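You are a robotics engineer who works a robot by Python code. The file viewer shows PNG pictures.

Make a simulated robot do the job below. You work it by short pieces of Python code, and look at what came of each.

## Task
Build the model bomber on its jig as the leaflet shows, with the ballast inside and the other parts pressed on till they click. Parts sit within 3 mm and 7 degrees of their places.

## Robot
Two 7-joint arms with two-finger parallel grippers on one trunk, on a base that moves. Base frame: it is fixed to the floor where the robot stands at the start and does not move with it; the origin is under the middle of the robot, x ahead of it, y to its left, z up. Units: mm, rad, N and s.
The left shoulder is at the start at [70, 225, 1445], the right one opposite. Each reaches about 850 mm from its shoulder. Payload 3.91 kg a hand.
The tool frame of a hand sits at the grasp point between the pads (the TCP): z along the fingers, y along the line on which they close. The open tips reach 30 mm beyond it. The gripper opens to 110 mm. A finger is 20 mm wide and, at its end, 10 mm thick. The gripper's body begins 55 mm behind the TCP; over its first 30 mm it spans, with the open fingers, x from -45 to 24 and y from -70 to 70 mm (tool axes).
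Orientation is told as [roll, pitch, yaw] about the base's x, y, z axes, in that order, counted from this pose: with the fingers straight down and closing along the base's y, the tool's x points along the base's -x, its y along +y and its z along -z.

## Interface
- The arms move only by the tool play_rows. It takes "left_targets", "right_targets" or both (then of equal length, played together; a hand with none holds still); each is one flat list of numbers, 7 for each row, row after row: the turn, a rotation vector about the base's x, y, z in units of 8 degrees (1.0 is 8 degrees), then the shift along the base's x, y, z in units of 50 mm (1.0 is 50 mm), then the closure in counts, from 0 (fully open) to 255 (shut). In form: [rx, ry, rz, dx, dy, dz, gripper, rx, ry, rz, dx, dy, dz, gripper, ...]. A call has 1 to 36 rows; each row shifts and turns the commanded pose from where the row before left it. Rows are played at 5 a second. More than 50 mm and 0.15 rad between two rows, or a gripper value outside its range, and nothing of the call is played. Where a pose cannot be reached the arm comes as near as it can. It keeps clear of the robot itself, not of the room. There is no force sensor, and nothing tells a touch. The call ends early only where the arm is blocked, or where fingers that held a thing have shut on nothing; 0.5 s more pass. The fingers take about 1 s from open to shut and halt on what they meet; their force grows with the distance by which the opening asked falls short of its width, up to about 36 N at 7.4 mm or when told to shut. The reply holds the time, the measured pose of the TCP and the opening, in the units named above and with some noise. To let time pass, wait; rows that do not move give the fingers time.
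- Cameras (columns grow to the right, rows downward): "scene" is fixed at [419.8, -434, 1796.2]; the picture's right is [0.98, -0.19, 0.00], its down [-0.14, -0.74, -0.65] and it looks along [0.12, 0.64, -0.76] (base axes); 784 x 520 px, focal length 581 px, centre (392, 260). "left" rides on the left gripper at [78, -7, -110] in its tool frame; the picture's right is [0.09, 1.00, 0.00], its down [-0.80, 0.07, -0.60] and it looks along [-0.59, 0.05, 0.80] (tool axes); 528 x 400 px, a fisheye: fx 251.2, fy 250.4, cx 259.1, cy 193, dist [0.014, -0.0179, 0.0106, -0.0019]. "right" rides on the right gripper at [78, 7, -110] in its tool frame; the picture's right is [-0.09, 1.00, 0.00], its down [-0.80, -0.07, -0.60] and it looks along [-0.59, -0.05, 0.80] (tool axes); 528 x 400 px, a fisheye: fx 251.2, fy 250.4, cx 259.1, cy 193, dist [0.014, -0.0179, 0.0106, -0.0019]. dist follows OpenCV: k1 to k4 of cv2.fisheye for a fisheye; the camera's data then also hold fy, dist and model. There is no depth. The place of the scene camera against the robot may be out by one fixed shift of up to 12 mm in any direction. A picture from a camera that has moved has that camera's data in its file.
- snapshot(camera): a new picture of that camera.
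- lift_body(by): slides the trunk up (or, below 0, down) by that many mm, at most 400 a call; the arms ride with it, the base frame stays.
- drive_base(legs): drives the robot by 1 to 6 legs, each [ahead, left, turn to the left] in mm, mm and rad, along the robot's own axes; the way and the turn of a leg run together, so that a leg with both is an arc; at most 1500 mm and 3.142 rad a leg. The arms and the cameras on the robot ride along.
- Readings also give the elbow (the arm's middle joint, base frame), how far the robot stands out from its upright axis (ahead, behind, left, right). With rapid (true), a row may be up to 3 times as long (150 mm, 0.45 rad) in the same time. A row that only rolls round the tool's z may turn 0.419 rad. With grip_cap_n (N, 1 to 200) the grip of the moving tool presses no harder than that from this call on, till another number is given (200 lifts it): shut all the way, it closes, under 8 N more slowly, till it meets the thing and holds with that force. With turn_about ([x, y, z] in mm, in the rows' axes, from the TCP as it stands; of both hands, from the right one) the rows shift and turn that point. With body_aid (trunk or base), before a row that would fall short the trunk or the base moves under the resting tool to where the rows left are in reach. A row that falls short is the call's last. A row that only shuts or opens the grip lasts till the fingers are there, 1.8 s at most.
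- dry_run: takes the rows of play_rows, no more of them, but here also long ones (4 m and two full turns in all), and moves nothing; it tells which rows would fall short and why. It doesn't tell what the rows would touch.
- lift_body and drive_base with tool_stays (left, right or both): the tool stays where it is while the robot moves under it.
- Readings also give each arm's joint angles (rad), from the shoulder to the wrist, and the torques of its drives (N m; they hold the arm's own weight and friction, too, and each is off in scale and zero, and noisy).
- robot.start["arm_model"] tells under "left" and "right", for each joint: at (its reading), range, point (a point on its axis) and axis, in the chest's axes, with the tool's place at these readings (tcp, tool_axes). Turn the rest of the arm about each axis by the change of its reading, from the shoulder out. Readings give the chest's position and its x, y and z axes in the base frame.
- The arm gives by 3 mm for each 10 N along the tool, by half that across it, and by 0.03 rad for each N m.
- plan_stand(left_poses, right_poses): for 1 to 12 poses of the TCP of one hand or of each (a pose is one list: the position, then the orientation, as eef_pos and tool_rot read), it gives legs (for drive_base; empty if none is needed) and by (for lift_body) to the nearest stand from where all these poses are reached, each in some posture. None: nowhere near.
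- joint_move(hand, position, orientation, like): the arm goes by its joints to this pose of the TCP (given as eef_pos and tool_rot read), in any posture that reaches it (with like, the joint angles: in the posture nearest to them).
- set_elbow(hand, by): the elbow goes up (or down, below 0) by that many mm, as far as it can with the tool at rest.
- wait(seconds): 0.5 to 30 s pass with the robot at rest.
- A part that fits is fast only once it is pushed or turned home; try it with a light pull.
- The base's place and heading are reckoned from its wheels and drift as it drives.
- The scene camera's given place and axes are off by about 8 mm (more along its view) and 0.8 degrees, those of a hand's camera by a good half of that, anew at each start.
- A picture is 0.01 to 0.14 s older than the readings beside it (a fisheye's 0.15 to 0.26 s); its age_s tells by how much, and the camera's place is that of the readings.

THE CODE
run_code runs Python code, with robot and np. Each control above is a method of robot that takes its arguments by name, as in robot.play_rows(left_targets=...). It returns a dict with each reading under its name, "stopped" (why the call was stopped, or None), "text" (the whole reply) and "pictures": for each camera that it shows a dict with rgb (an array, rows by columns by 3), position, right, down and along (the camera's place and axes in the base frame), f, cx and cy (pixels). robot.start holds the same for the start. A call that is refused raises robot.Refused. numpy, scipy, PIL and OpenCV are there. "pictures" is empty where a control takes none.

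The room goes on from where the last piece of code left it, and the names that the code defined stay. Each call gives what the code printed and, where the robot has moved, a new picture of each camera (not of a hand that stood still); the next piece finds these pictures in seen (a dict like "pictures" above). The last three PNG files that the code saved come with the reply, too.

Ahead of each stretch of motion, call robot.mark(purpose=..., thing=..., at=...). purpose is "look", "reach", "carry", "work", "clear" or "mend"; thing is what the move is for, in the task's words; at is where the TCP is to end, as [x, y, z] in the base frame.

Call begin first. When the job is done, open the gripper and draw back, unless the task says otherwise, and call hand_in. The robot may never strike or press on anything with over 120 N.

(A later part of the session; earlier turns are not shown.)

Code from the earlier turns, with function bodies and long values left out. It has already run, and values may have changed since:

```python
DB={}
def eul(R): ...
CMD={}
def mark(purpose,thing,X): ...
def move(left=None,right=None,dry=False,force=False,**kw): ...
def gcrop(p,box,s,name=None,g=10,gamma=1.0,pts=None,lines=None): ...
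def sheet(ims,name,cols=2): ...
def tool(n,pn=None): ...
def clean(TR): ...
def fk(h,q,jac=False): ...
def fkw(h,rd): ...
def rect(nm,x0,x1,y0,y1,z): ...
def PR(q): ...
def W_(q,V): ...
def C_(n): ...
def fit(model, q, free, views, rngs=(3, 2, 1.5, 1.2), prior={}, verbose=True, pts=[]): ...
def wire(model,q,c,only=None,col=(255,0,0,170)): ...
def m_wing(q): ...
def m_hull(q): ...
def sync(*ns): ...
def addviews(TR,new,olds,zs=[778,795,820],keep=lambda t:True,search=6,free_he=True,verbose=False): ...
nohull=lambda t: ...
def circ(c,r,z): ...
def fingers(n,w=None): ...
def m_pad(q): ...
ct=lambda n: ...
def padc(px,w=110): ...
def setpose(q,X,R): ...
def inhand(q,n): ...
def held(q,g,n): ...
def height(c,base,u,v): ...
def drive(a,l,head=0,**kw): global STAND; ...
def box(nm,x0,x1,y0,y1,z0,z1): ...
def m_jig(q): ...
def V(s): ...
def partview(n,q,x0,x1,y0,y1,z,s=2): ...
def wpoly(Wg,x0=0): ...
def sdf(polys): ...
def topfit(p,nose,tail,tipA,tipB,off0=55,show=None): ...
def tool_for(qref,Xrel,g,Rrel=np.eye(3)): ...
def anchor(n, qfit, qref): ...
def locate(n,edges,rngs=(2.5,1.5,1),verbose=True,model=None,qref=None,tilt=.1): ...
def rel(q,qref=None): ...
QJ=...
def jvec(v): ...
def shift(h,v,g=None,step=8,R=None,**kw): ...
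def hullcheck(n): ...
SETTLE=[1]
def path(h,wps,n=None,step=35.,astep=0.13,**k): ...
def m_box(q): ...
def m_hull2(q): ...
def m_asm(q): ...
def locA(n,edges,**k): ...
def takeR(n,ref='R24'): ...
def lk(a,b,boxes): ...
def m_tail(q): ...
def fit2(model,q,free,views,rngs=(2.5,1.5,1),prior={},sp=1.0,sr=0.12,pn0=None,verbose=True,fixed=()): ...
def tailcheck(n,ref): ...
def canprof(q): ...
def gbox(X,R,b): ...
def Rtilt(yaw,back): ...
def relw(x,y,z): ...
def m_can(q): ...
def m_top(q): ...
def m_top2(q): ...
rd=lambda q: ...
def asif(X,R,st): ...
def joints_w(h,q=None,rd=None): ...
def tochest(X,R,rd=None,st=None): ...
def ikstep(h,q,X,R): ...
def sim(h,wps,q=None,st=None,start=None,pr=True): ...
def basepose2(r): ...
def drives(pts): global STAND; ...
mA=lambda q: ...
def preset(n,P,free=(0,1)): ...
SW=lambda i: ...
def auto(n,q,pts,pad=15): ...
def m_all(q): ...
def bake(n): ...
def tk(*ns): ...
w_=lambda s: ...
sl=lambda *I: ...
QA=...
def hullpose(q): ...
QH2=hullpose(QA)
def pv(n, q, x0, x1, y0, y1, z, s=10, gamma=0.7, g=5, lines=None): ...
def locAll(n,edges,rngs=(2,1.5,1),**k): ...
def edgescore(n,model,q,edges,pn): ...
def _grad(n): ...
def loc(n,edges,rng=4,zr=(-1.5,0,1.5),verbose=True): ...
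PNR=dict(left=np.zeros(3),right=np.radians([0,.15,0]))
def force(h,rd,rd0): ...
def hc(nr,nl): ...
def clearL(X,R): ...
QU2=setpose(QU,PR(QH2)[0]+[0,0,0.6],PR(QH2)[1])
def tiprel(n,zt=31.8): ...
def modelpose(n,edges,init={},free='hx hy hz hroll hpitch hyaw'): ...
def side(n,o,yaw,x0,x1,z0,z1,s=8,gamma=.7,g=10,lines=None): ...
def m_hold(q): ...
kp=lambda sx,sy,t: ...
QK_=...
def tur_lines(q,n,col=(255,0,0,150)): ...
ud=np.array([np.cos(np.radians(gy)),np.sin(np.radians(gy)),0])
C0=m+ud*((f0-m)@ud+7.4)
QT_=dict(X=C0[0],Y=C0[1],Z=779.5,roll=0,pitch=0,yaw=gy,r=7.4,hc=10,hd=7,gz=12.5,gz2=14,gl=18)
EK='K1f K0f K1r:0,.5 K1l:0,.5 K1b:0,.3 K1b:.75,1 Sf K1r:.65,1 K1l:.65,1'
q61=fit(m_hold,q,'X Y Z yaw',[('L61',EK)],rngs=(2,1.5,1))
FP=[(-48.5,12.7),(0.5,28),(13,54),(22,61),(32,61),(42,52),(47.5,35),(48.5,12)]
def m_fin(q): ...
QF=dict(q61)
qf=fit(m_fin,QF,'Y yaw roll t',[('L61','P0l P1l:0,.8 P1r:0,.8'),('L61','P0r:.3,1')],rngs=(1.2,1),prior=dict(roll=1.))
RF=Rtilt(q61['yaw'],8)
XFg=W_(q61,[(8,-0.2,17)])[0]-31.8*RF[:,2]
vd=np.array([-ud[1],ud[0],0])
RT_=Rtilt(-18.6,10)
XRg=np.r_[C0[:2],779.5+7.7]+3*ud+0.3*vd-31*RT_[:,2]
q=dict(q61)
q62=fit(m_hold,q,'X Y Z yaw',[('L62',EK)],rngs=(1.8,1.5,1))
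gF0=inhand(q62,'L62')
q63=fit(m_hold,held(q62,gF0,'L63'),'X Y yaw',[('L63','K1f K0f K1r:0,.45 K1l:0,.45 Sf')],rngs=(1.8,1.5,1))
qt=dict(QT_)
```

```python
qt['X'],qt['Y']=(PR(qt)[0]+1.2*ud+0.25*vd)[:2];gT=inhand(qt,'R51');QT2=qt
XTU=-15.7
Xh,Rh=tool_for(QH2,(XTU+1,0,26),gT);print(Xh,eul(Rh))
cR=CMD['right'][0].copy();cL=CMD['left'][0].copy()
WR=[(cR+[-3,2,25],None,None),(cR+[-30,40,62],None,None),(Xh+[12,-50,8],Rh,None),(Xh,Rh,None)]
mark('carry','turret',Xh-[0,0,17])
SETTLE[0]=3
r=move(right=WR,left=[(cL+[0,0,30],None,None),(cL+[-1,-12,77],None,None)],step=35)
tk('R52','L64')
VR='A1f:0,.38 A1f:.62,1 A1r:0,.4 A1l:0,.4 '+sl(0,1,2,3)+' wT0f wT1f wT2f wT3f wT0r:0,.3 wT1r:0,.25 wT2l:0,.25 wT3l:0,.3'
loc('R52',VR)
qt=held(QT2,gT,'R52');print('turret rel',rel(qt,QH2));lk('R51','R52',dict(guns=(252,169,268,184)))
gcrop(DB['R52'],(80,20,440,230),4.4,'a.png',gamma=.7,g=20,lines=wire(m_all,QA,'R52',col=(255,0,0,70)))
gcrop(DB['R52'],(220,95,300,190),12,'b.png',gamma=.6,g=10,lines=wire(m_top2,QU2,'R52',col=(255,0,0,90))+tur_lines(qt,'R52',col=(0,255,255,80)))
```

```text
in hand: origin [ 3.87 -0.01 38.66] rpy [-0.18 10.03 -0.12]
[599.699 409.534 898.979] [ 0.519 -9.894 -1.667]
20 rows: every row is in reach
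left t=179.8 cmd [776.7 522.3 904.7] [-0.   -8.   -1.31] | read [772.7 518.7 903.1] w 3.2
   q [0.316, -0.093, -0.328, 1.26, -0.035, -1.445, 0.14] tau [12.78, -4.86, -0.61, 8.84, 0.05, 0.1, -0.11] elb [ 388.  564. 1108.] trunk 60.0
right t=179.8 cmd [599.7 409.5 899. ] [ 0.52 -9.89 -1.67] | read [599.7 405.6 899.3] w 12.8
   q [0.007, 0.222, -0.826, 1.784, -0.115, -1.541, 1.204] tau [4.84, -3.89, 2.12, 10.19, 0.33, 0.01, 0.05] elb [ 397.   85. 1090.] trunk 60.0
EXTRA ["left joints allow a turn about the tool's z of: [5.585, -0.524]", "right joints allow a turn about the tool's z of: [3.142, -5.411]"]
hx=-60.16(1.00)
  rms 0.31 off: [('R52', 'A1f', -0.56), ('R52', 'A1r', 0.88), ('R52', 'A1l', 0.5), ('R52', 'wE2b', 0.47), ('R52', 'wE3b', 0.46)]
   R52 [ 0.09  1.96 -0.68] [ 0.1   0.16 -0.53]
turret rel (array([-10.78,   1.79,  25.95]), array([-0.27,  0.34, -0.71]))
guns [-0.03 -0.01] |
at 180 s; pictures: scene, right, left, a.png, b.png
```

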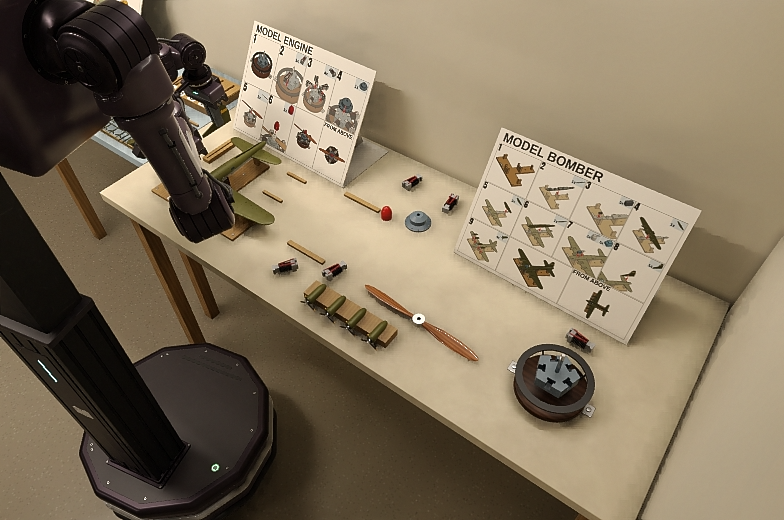

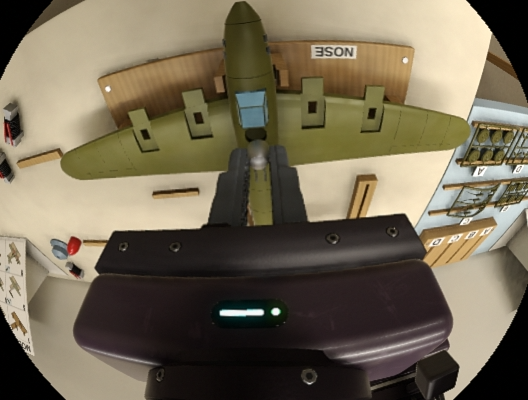

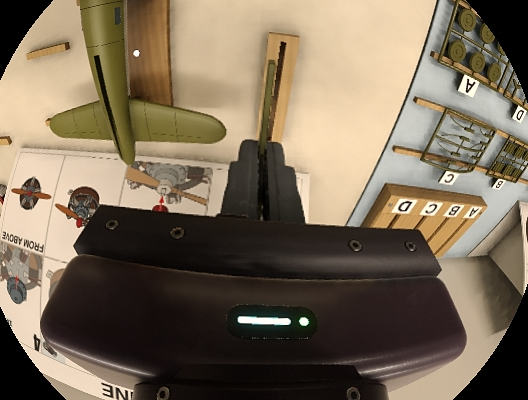

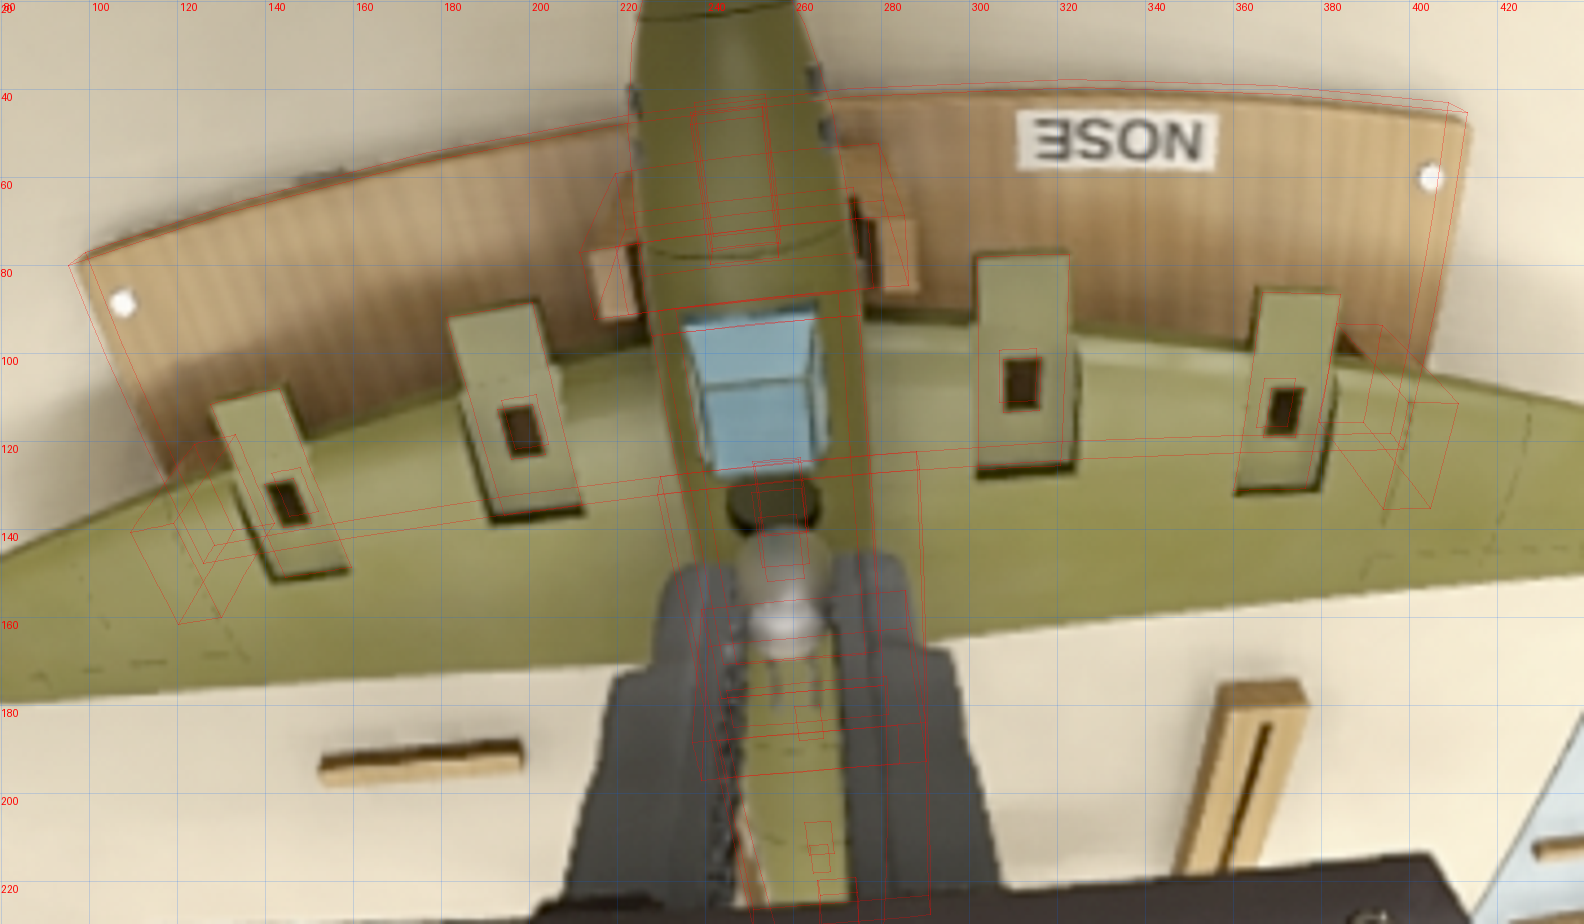

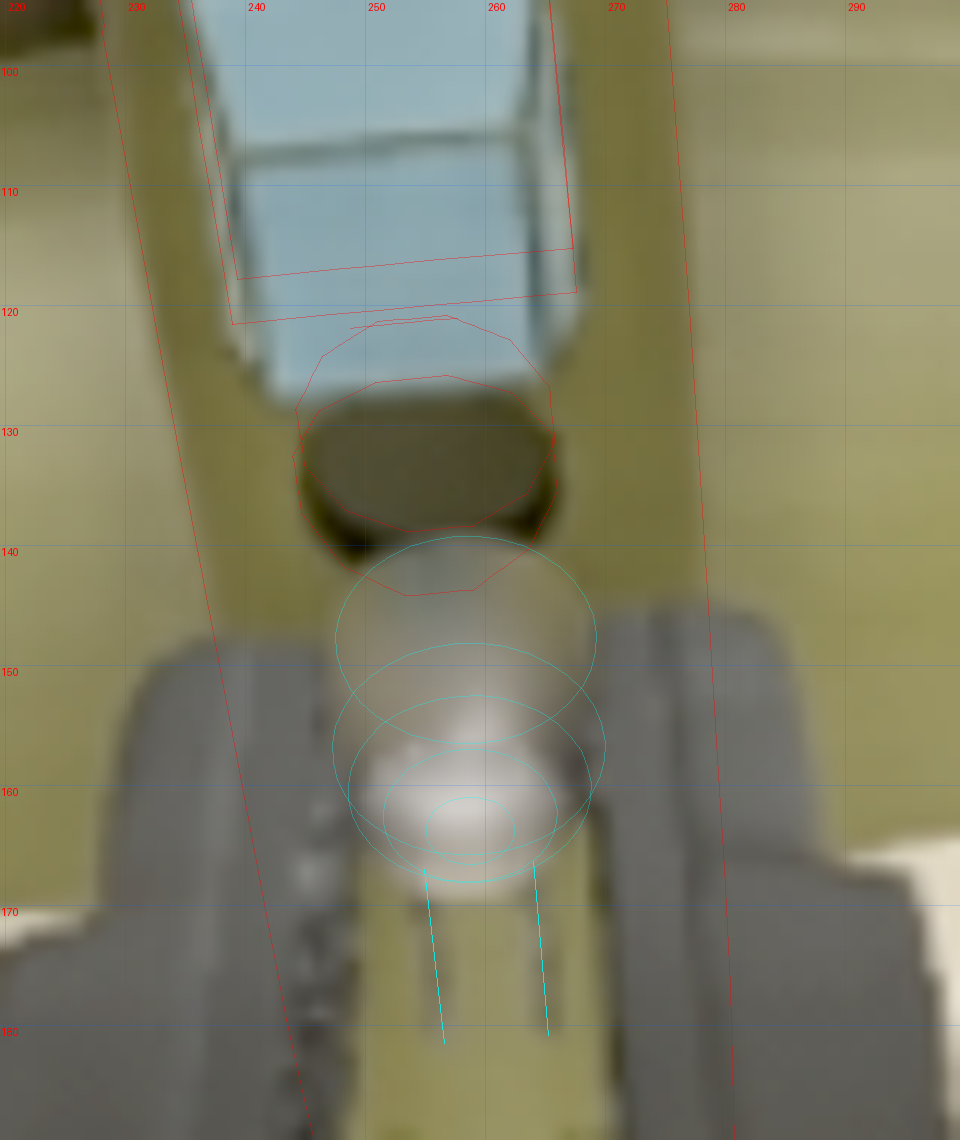

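```python
VW=sl(0,1,2,3)+' wT0f wT1f wT2f wT3f wT0r:0,.3 wT1r:0,.25 wT2l:0,.25 wT3l:0,.3'
PNR['right']=np.radians([0,.15,-.5]);PNR['left']=np.radians([0,0,-.4])
gT=(gT[0]+[0.4,0,0],gT[1])
loc('R52',VW);p,e=rel(held(QT2,gT,'R52'),QH2);print(p,e)
c=CMD['right'][0].copy();SETTLE[0]=2
d=np.array([-15.8,0.1,20.5])-p
r=move(right=[(c+jvec(d*[.8,.8,.3]),None,None),(c+jvec(d),None,None)],step=4)
tk('R53');loc('R53',VW);qt=held(QT2,gT,'R53');print('turret rel',rel(qt,QH2))
gcrop(DB['R53'],(225,105,295,185),14,'b.png',gamma=.6,g=10,lines=wire(m_top2,QU2,'R53',col=(255,0,0,70))+tur_lines(qt,'R53',col=(0,255,255,60)))
```

```text
hx=-60.16(1.00)
  rms 0.22 off: []
   R52 [ 0.01  1.85 -0.77] [ 0.17  0.01 -0.55]
[-11.15   1.73  25.8 ] [-0.19  0.19 -0.73]
4 rows: every row is in reach
right t=181.1 cmd [595.  408.  893.7] [ 0.52 -9.89 -1.67] | read [597.4 405.8 894.8] w 12.8
   q [0.007, 0.229, -0.841, 1.775, -0.108, -1.525, 1.213] tau [4.74, -3.74, 2.22, 10.16, 0.31, -0.02, 0.06] elb [ 397.   85. 1089.] trunk 60.0
EXTRA ["right joints allow a turn about the tool's z of: [3.142, -5.411]"]
hx=-60.16(1.00)
  rms 0.23 off: [('R53', 'wT2f', -0.5)]
   R53 [ 0.88  1.62 -0.15] [ 0.2  -0.01 -0.62]
turret rel (array([-13.61,   0.65,  19.7 ]), array([-0.18,  0.18, -0.75]))
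at 181 s; pictures: scene, right, b.png
```

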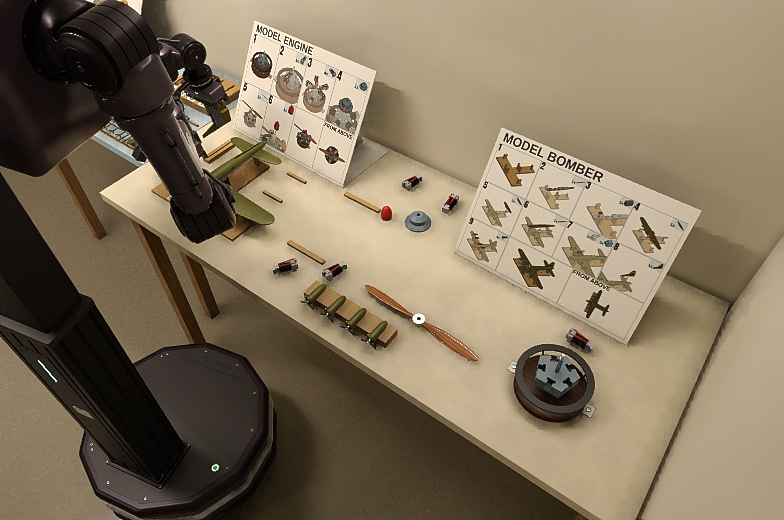

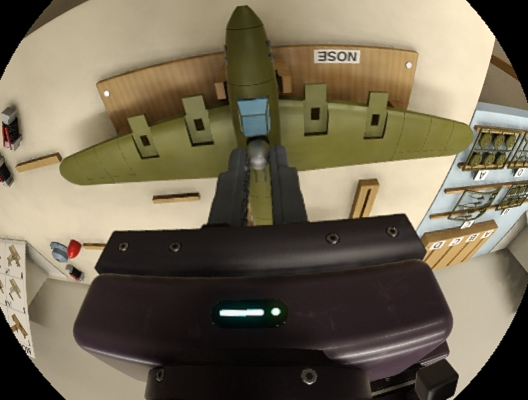

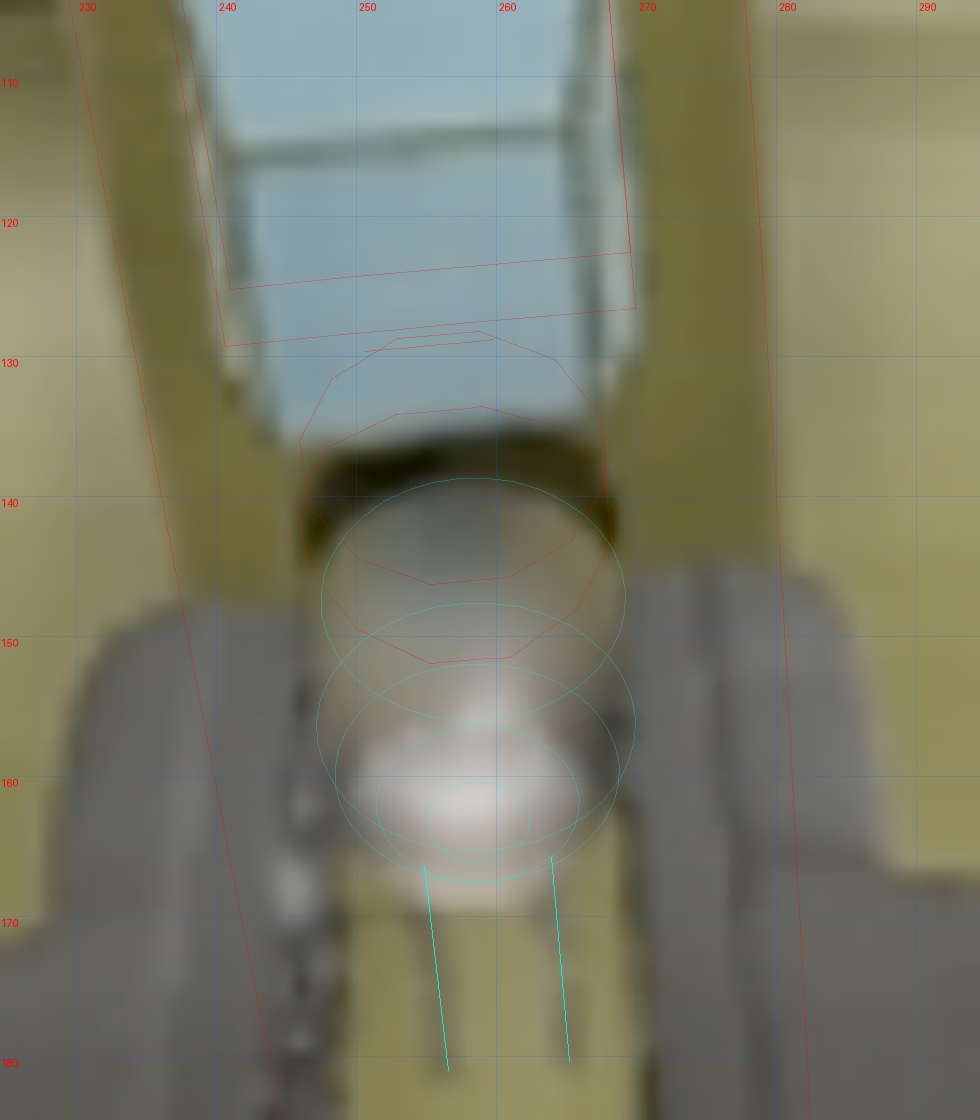

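```python
r=shift('right',(-2.3,-0.3,-1.2),step=4)
tk('R54');loc('R54',VW);qt=held(QT2,gT,'R54');print('turret rel',rel(qt,QH2))
a=gcrop(DB['R54'],(232,115,285,185),14,gamma=.6,g=10,lines=wire(m_top2,QU2,'R54',col=(255,0,0,70))+tur_lines(qt,'R54',col=(0,255,255,60)));b=gcrop(DB['R54'],(232,115,285,185),14,gamma=.6,g=10);sheet([a,b],'b.png')
```

```text
1 rows: every row is in reach
right t=181.8 cmd [592.7 407.8 892.5] [ 0.52 -9.89 -1.67] | read [595.2 404.8 891.7] w 12.8
   q [0.007, 0.232, -0.846, 1.777, -0.106, -1.524, 1.216] tau [4.21, -3.26, 2.38, 10.45, 0.23, -0.01, -0.02] elb [ 397.   82. 1089.] trunk 60.0
EXTRA ["right joints allow a turn about the tool's z of: [3.316, -5.411]"]
hx=-60.16(1.00)
  rms 0.19 off: []
   R54 [ 0.38  0.6  -0.94] [ 0.2   0.03 -0.61]
turret rel (array([-15.67,   0.89,  18.85]), array([-0.13,  0.13, -0.75]))
at 182 s; pictures: scene, b.png
```

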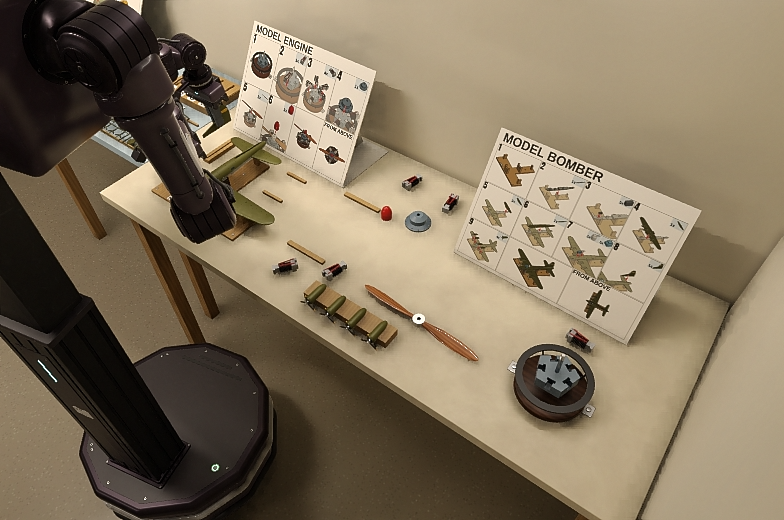

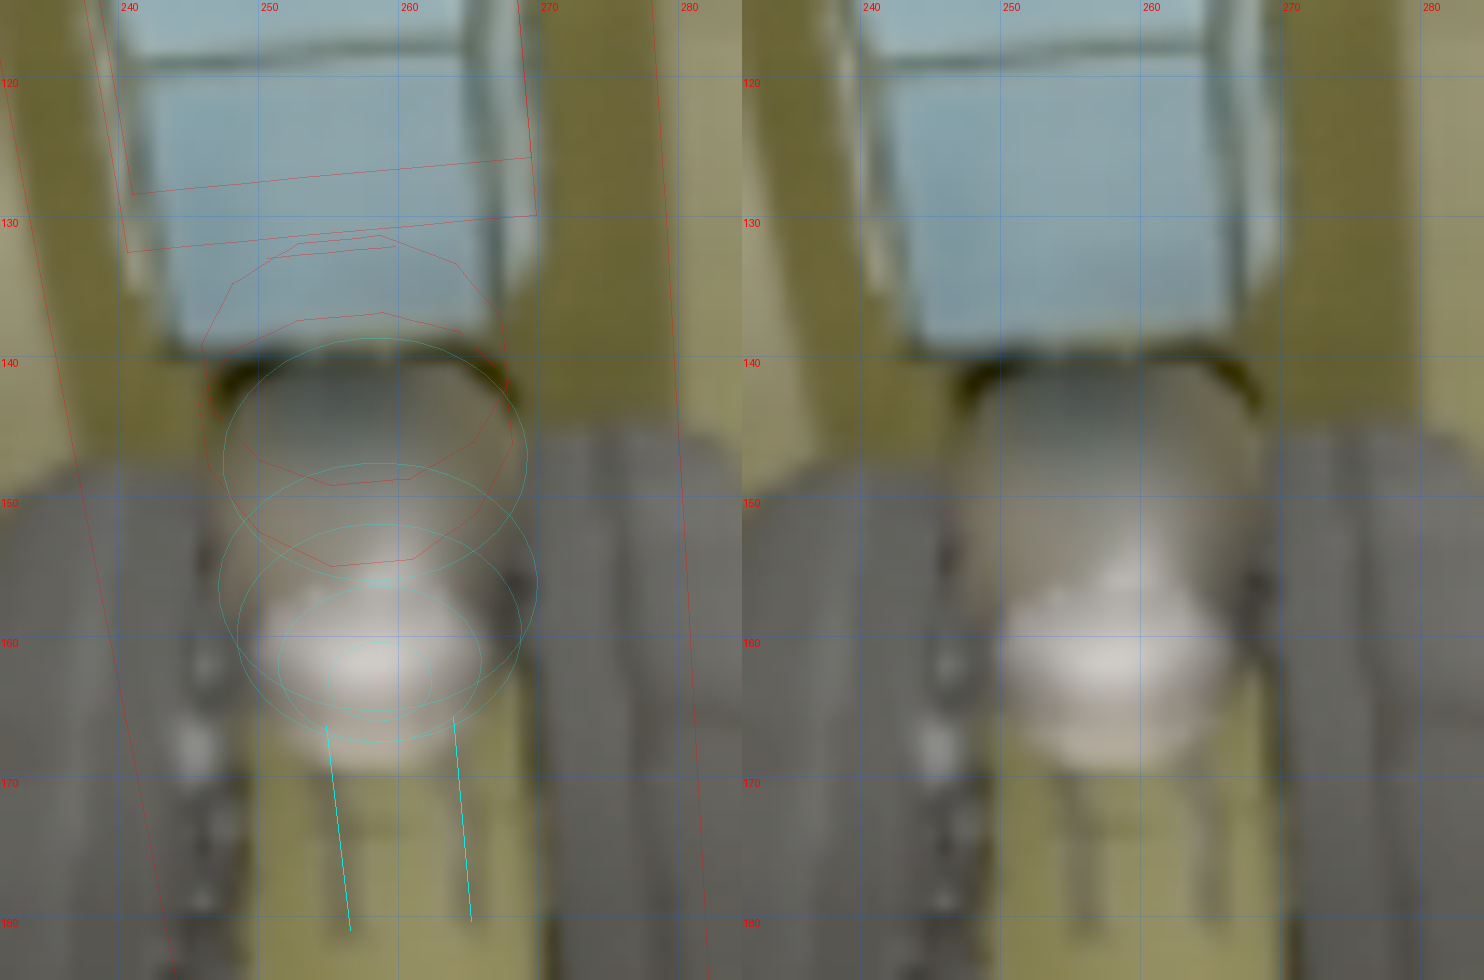

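```python
c=CMD['right'][0].copy()
r=move(right=[(c+jvec((-0.1,-0.7,-0.6)),None,None),(c+jvec((-0.1,-0.7,-6.5)),None,None)],step=1.8)
print('F',force('right',r,DB['R54']['read']))
tk('R55');loc('R55',VW);qt=held(QT2,gT,'R55');print('turret rel',rel(qt,QH2));BT=dict(dome=(251,153,266,171),guns=(252,170,268,184));lk('R54','R55',BT)
a=gcrop(DB['R54'],(232,115,285,185),14,gamma=.6,g=10);b=gcrop(DB['R55'],(232,115,285,185),14,gamma=.6,g=10);sheet([a,b],'b.png')
```

```text
5 rows: every row is in reach
right t=183.3 cmd [592.6 407.1 886. ] [ 0.52 -9.89 -1.67] | read [594.5 405.2 888.7] w 12.8
   q [0.005, 0.232, -0.846, 1.766, -0.105, -1.513, 1.215] tau [2.99, -2.01, 1.9, 6.96, 0.2, 0.0, 0.02] elb [ 397.   82. 1089.] trunk 60.0
EXTRA ["right joints allow a turn about the tool's z of: [3.316, -6.283]"]
F [  2.4   2.4 -10.4]
hx=-60.16(1.00)
  rms 0.20 off: []
   R55 [-0.09  0.64 -0.65] [ 0.17  0.04 -0.54]
turret rel (array([-16.13,   0.65,  15.56]), array([-0.02,  0.18, -0.72]))
dome [ 0.05 -0.08] | guns [0. 0.] |
at 183 s; pictures: scene, right, b.png
```

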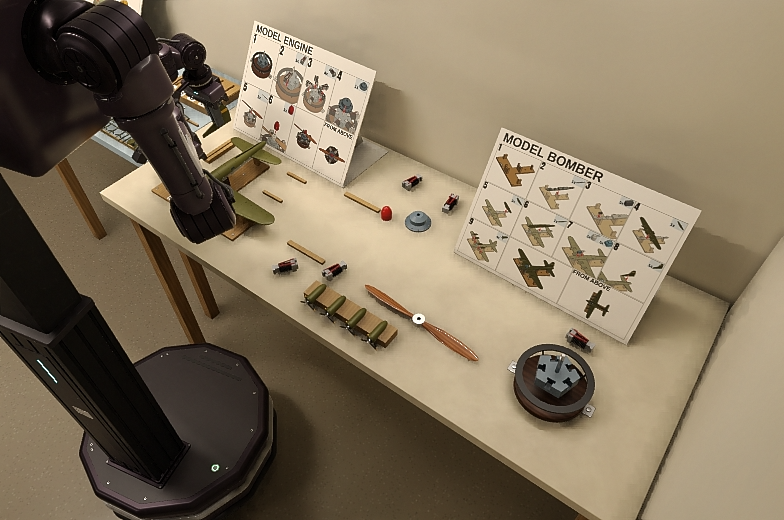

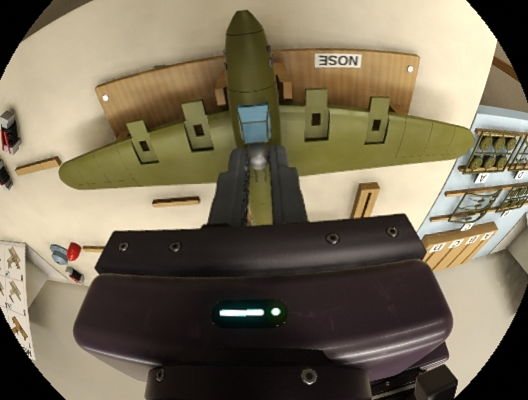

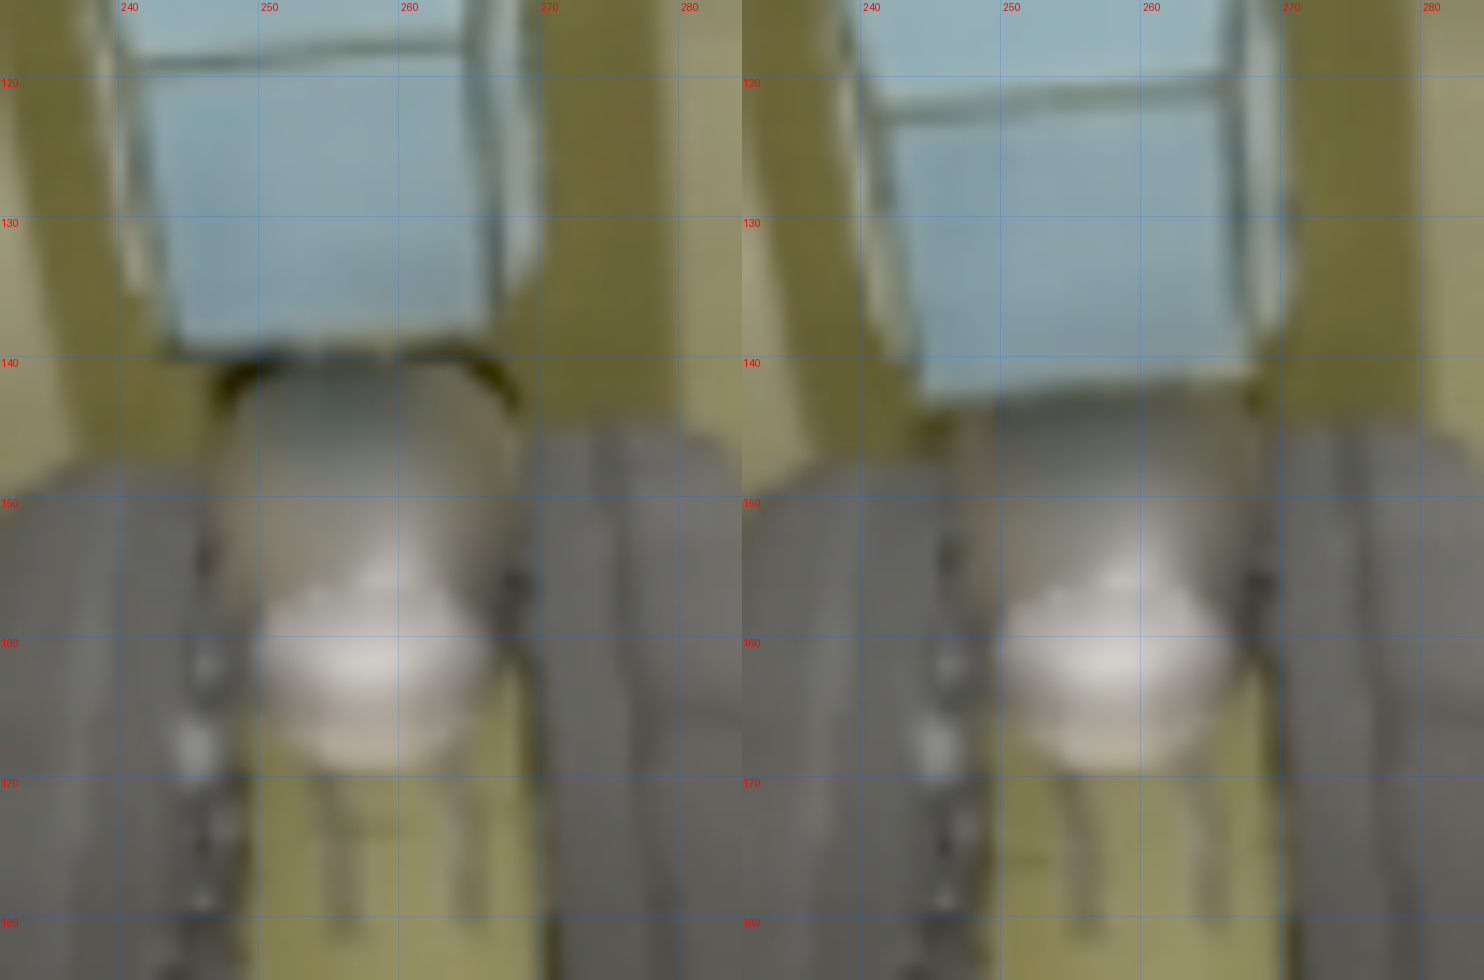

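```python
c=CMD['right'][0].copy()
r=move(right=[(c+jvec((0.1,-0.5,1.8)),None,None),(c+jvec((0.2,-1.4,1.8)),None,None)],step=1.2)
print('F',force('right',r,DB['R54']['read']))
tk('R56');loc('R56',VW);qt=held(QT2,gT,'R56');print('turret rel',rel(qt,QH2));lk('R54','R56',BT)
a=gcrop(DB['R55'],(232,115,285,185),14,gamma=.6,g=10);b=gcrop(DB['R56'],(232,115,285,185),14,gamma=.6,g=10);sheet([a,b],'b.png')
```

```text
4 rows: every row is in reach
right t=184.6 cmd [592.8 405.7 887.8] [ 0.52 -9.89 -1.67] | read [596.2 402.3 888.2] w 12.8
   q [0.007, 0.239, -0.85, 1.768, -0.103, -1.51, 1.218] tau [3.47, -3.81, 1.38, 10.43, 0.14, -0.19, 0.01] elb [ 394.   84. 1091.] trunk 60.0
EXTRA ["right joints allow a turn about the tool's z of: [3.316, -6.283]"]
F [-1.9  0.7 -0. ]
hx=-60.16(1.00)
  rms 0.21 off: []
   R56 [ 0.58  0.34 -2.43] [ 0.16  0.   -0.59]
turret rel (array([-14.88,  -0.78,  13.85]), array([-0.1 ,  0.11, -0.77]))
dome [ 0.07 -0.07] | guns [0.01 0.01] |
at 185 s; pictures: scene, b.png
```

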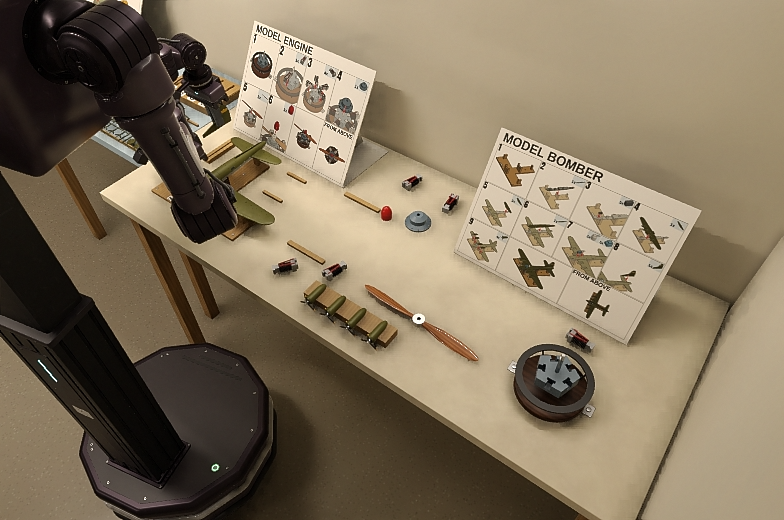

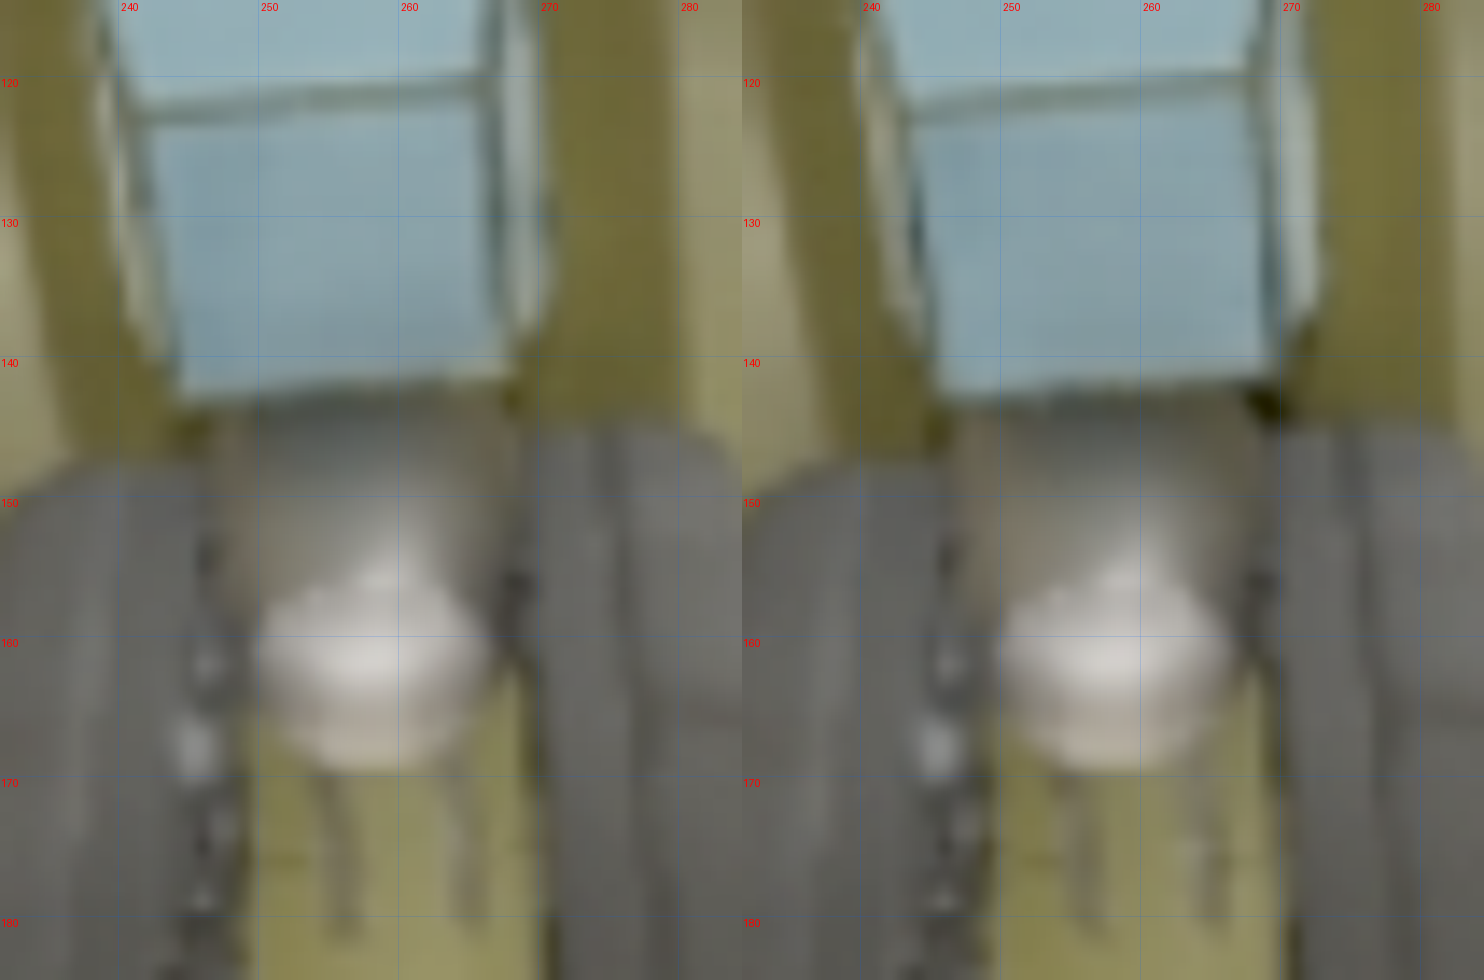

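```python
r=shift('right',(0.3,0.2,-6.5),step=2)
print('F',force('right',r,DB['R54']['read']))
tk('R57');loc('R57',VW);qt=held(QT2,gT,'R57');print('turret rel',rel(qt,QH2),tiprel('R57',31));lk('R54','R57',BT)
a=gcrop(DB['R56'],(232,115,285,185),14,gamma=.6,g=10);b=gcrop(DB['R57'],(232,115,285,185),14,gamma=.6,g=10);sheet([a,b],'b.png')
```

```text
5 rows: every row is in reach
right t=186.1 cmd [593.1 405.9 881.3] [ 0.52 -9.89 -1.67] | read [595.  404.5 882.4] w 12.8
   q [0.014, 0.243, -0.86, 1.754, -0.098, -1.492, 1.223] tau [2.36, -3.26, 1.06, 8.21, -0.04, -0.26, 0.02] elb [ 397.   83. 1091.] trunk 60.0
EXTRA ["right joints allow a turn about the tool's z of: [3.316, -6.283]"]
F [-0.9  2.2 -6.6]
hx=-60.16(1.00)
  rms 0.24 off: [('R57', 'wT1f', -0.5)]
   R57 [0.19 0.98 0.15] [ 0.17 -0.02 -0.69]
turret rel (array([-14.06,   0.35,   9.55]), array([ 0.07, -0.28, -0.9 ])) (array([-11.23,   0.28,  17.85]), array([  0.24, -10.31,  -0.82]))
dome [ 0.01 -0.01] | guns [-0.    0.04] |
at 186 s; pictures: scene, right, b.png
```

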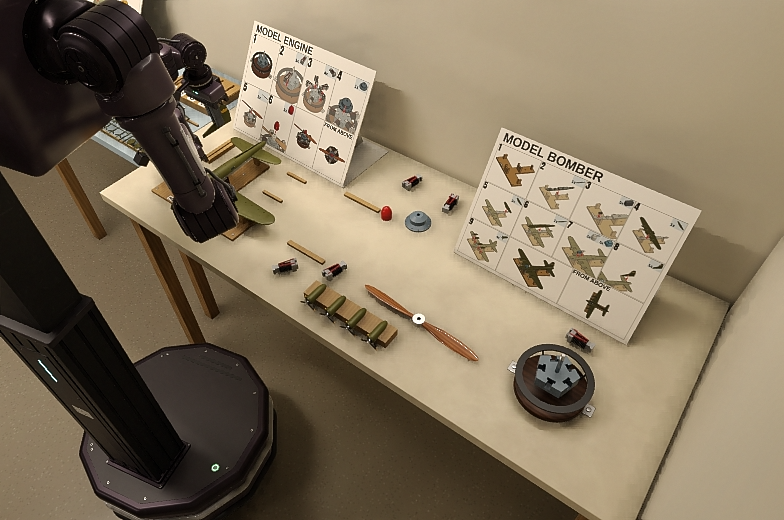

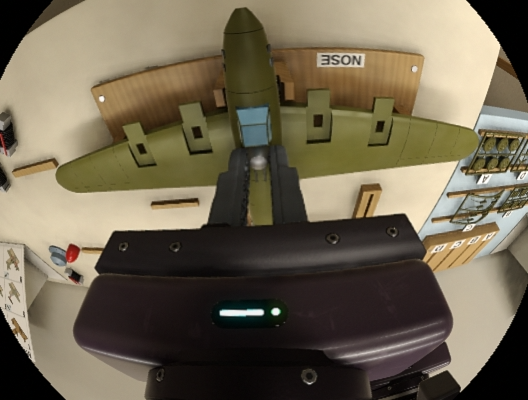

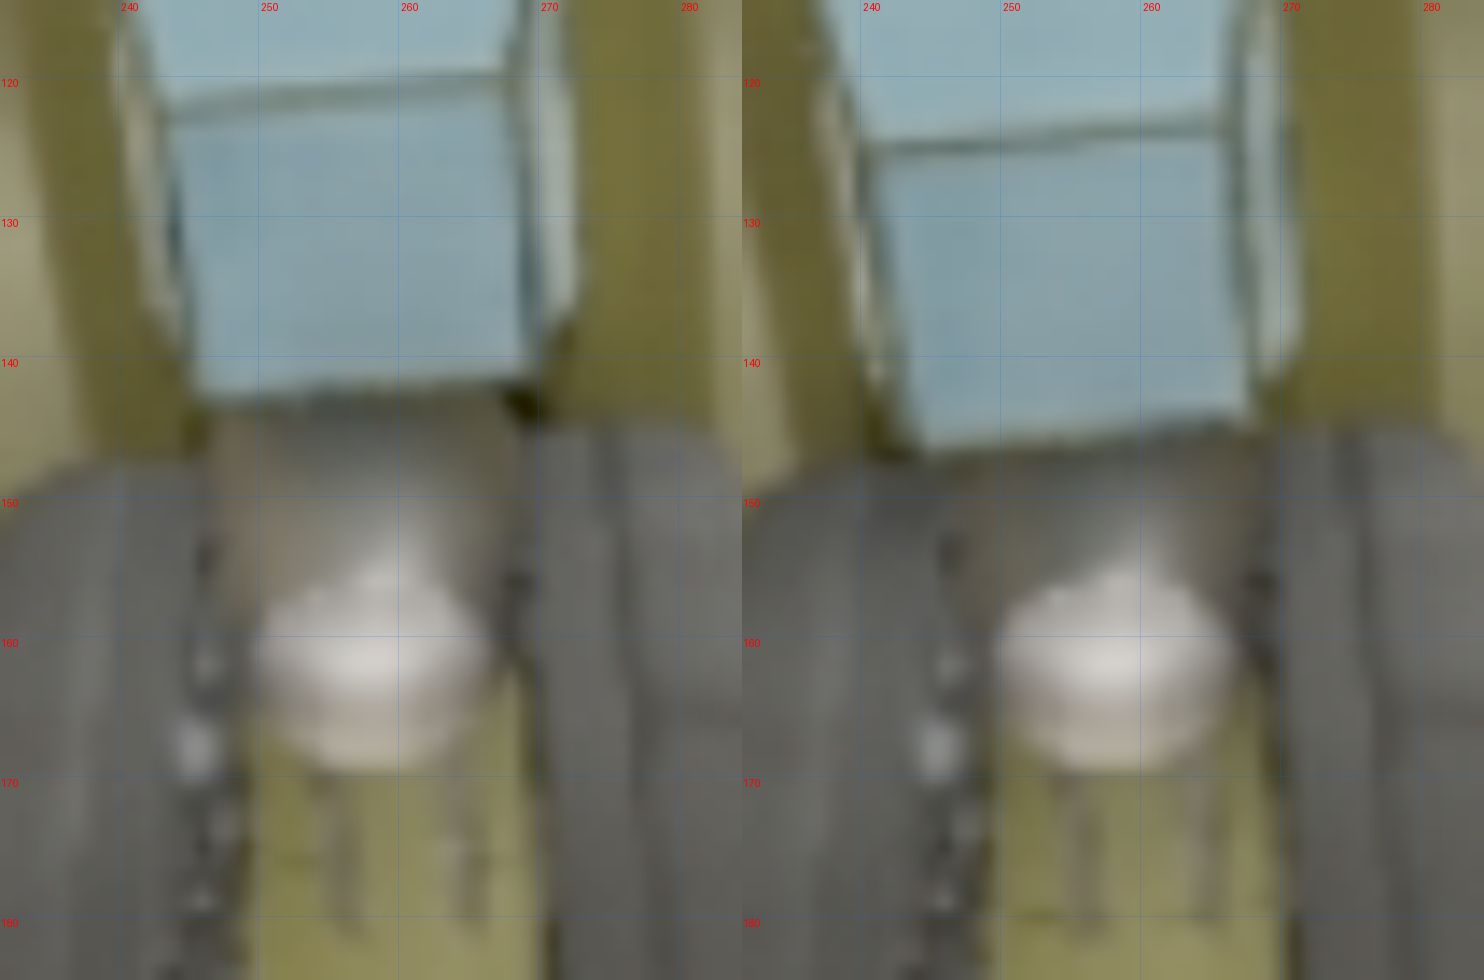

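```python
mark('work','turret',CMD['right'][0])
SETTLE[0]=3
r=shift('right',(-0.2,0,-8.5),step=3)
print('F',force('right',r,DB['R54']['read']))
tk('R58');loc('R58',VW);qt=held(QT2,gT,'R58');print('turret rel',rel(qt,QH2),tiprel('R58',31))
BT.update(can=(238,104,270,138),s0=(130,138,150,160),s3=(370,114,390,138),pl=(90,84,112,108),pr=(404,52,426,78));lk('R57','R58',BT)
a=gcrop(DB['R57'],(232,115,285,185),14,gamma=.6,g=10);b=gcrop(DB['R58'],(232,115,285,185),14,gamma=.6,g=10);sheet([a,b],'b.png')
```

```text
4 rows: every row is in reach
right t=187.6 cmd [592.9 405.9 872.8] [ 0.52 -9.89 -1.67] | read [595.  404.7 882.3] w 12.8
   q [0.016, 0.237, -0.857, 1.745, -0.098, -1.489, 1.22] tau [0.33, -0.3, 0.02, 1.04, -0.07, 0.27, 0.05] elb [ 397.   84. 1090.] trunk 60.0
EXTRA ["right joints allow a turn about the tool's z of: [3.142, -6.283]"]
F [  5.2   7.7 -29. ]
hx=-60.16(1.00)
  rms 0.24 off: []
   R58 [0.22 0.87 0.19] [ 0.21 -0.   -0.67]
turret rel (array([-14.04,   0.49,   9.42]), array([ 0.19, -0.29, -0.91])) (array([-11.22,   0.4 ,  17.72]), array([  0.36, -10.32,  -0.86]))
dome [0.02 0.02] | guns [-0.01  0.02] | can [0.   0.04] | s0 [-0.37  0.2 ] | s3 [-0.15 -0.08] | pl [-0.45  0.15] | pr [-0.14 -0.07] |
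at 188 s; pictures: scene, b.png
```

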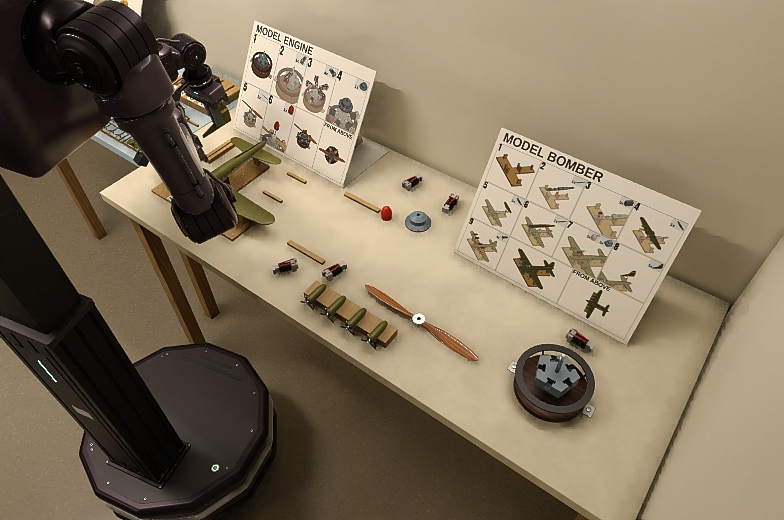

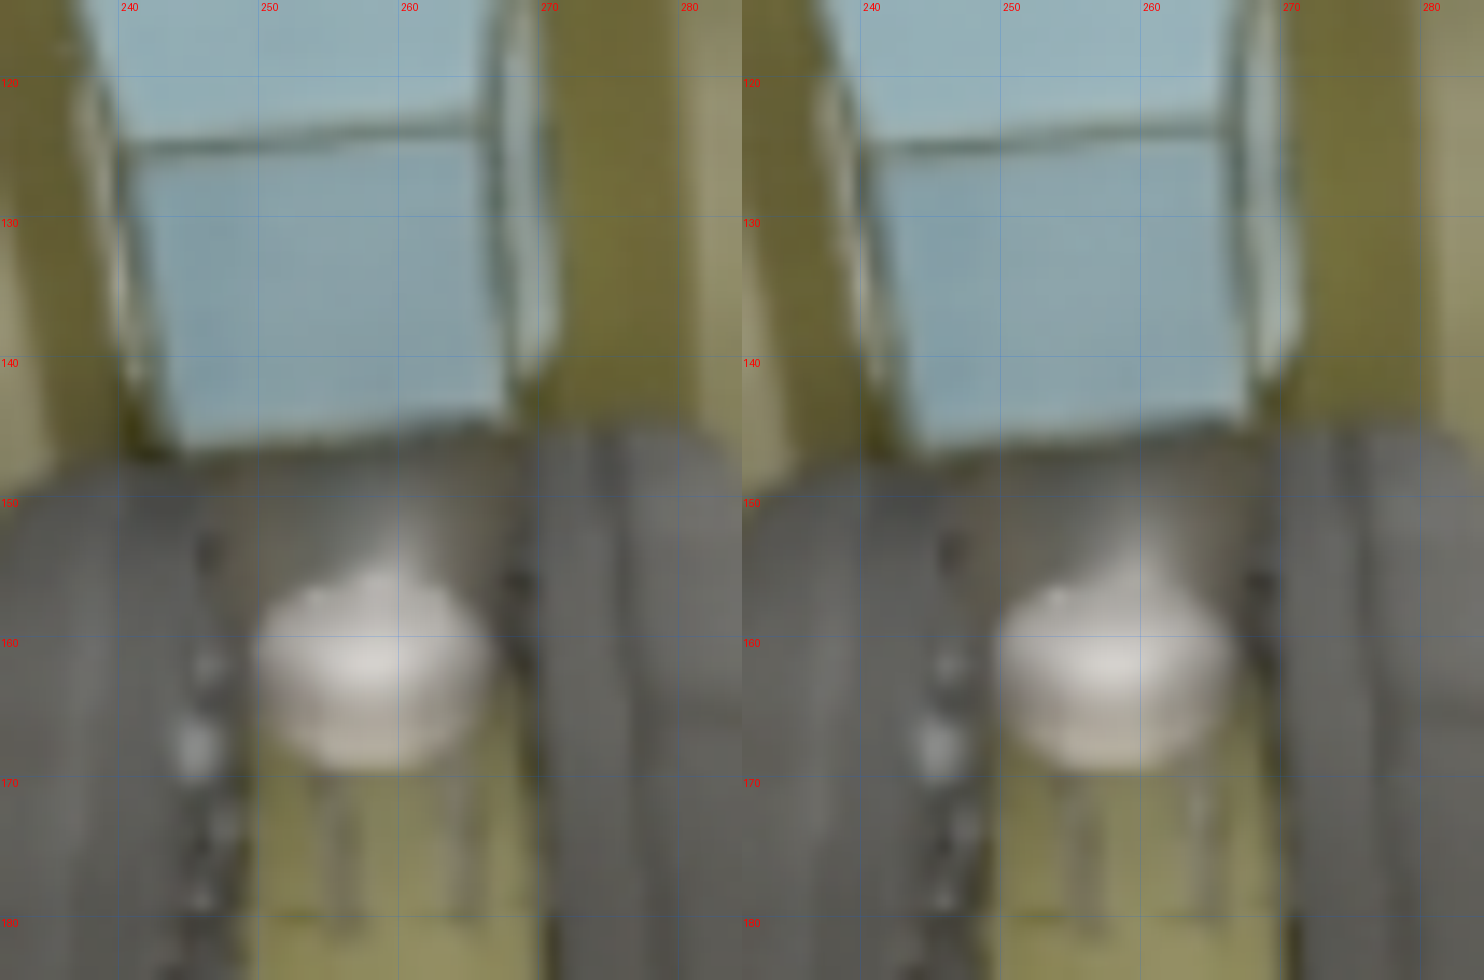

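```python
r=shift('right',(0.5,0.3,14),step=5)
print('F',force('right',r,DB['R54']['read']))
tk('R59');loc('R59',VW,zr=(-4.5,-3,-1.5,0,1.5));qt=held(QT2,gT,'R59');print('turret rel',rel(qt,QH2),tiprel('R59',31));lk('R58','R59',BT)
a=gcrop(DB['R58'],(232,115,285,185),14,gamma=.6,g=10);b=gcrop(DB['R59'],(232,115,285,185),14,gamma=.6,g=10);sheet([a,b],'b.png')
```

```text
4 rows: every row is in reach
right t=189.1 cmd [593.4 406.1 886.8] [ 0.52 -9.89 -1.67] | read [596.3 404.5 886.6] w 12.8
   q [0.01, 0.236, -0.852, 1.759, -0.098, -1.504, 1.215] tau [4.41, -4.09, 1.22, 11.25, 0.21, -0.08, 0.08] elb [ 394.   85. 1090.] trunk 60.0
EXTRA ["right joints allow a turn about the tool's z of: [3.316, -6.283]"]
F [-1.7  0.8  2. ]
hx=-60.16(1.00)
  rms 0.25 off: [('R59', 'wT1f', -0.6)]
   R59 [-0.77  1.3  -3.76] [ 0.17 -0.05 -0.63]
turret rel (array([-13.93,   0.42,   9.52]), array([ 0.01, -0.01, -0.83])) (array([-11.06,   0.37,  17.81]), array([  0.17, -10.04,  -0.73]))
dome [ 0.01 -0.  ] | guns [ 0.09 -0.02] | can [-0.    0.11] | s0 [ 0.25 -0.31] | s3 [0.13 0.18] | pl [ 2.03 -1.76] | pr [-1.66 -0.87] |
at 189 s; pictures: scene, right, b.png
```

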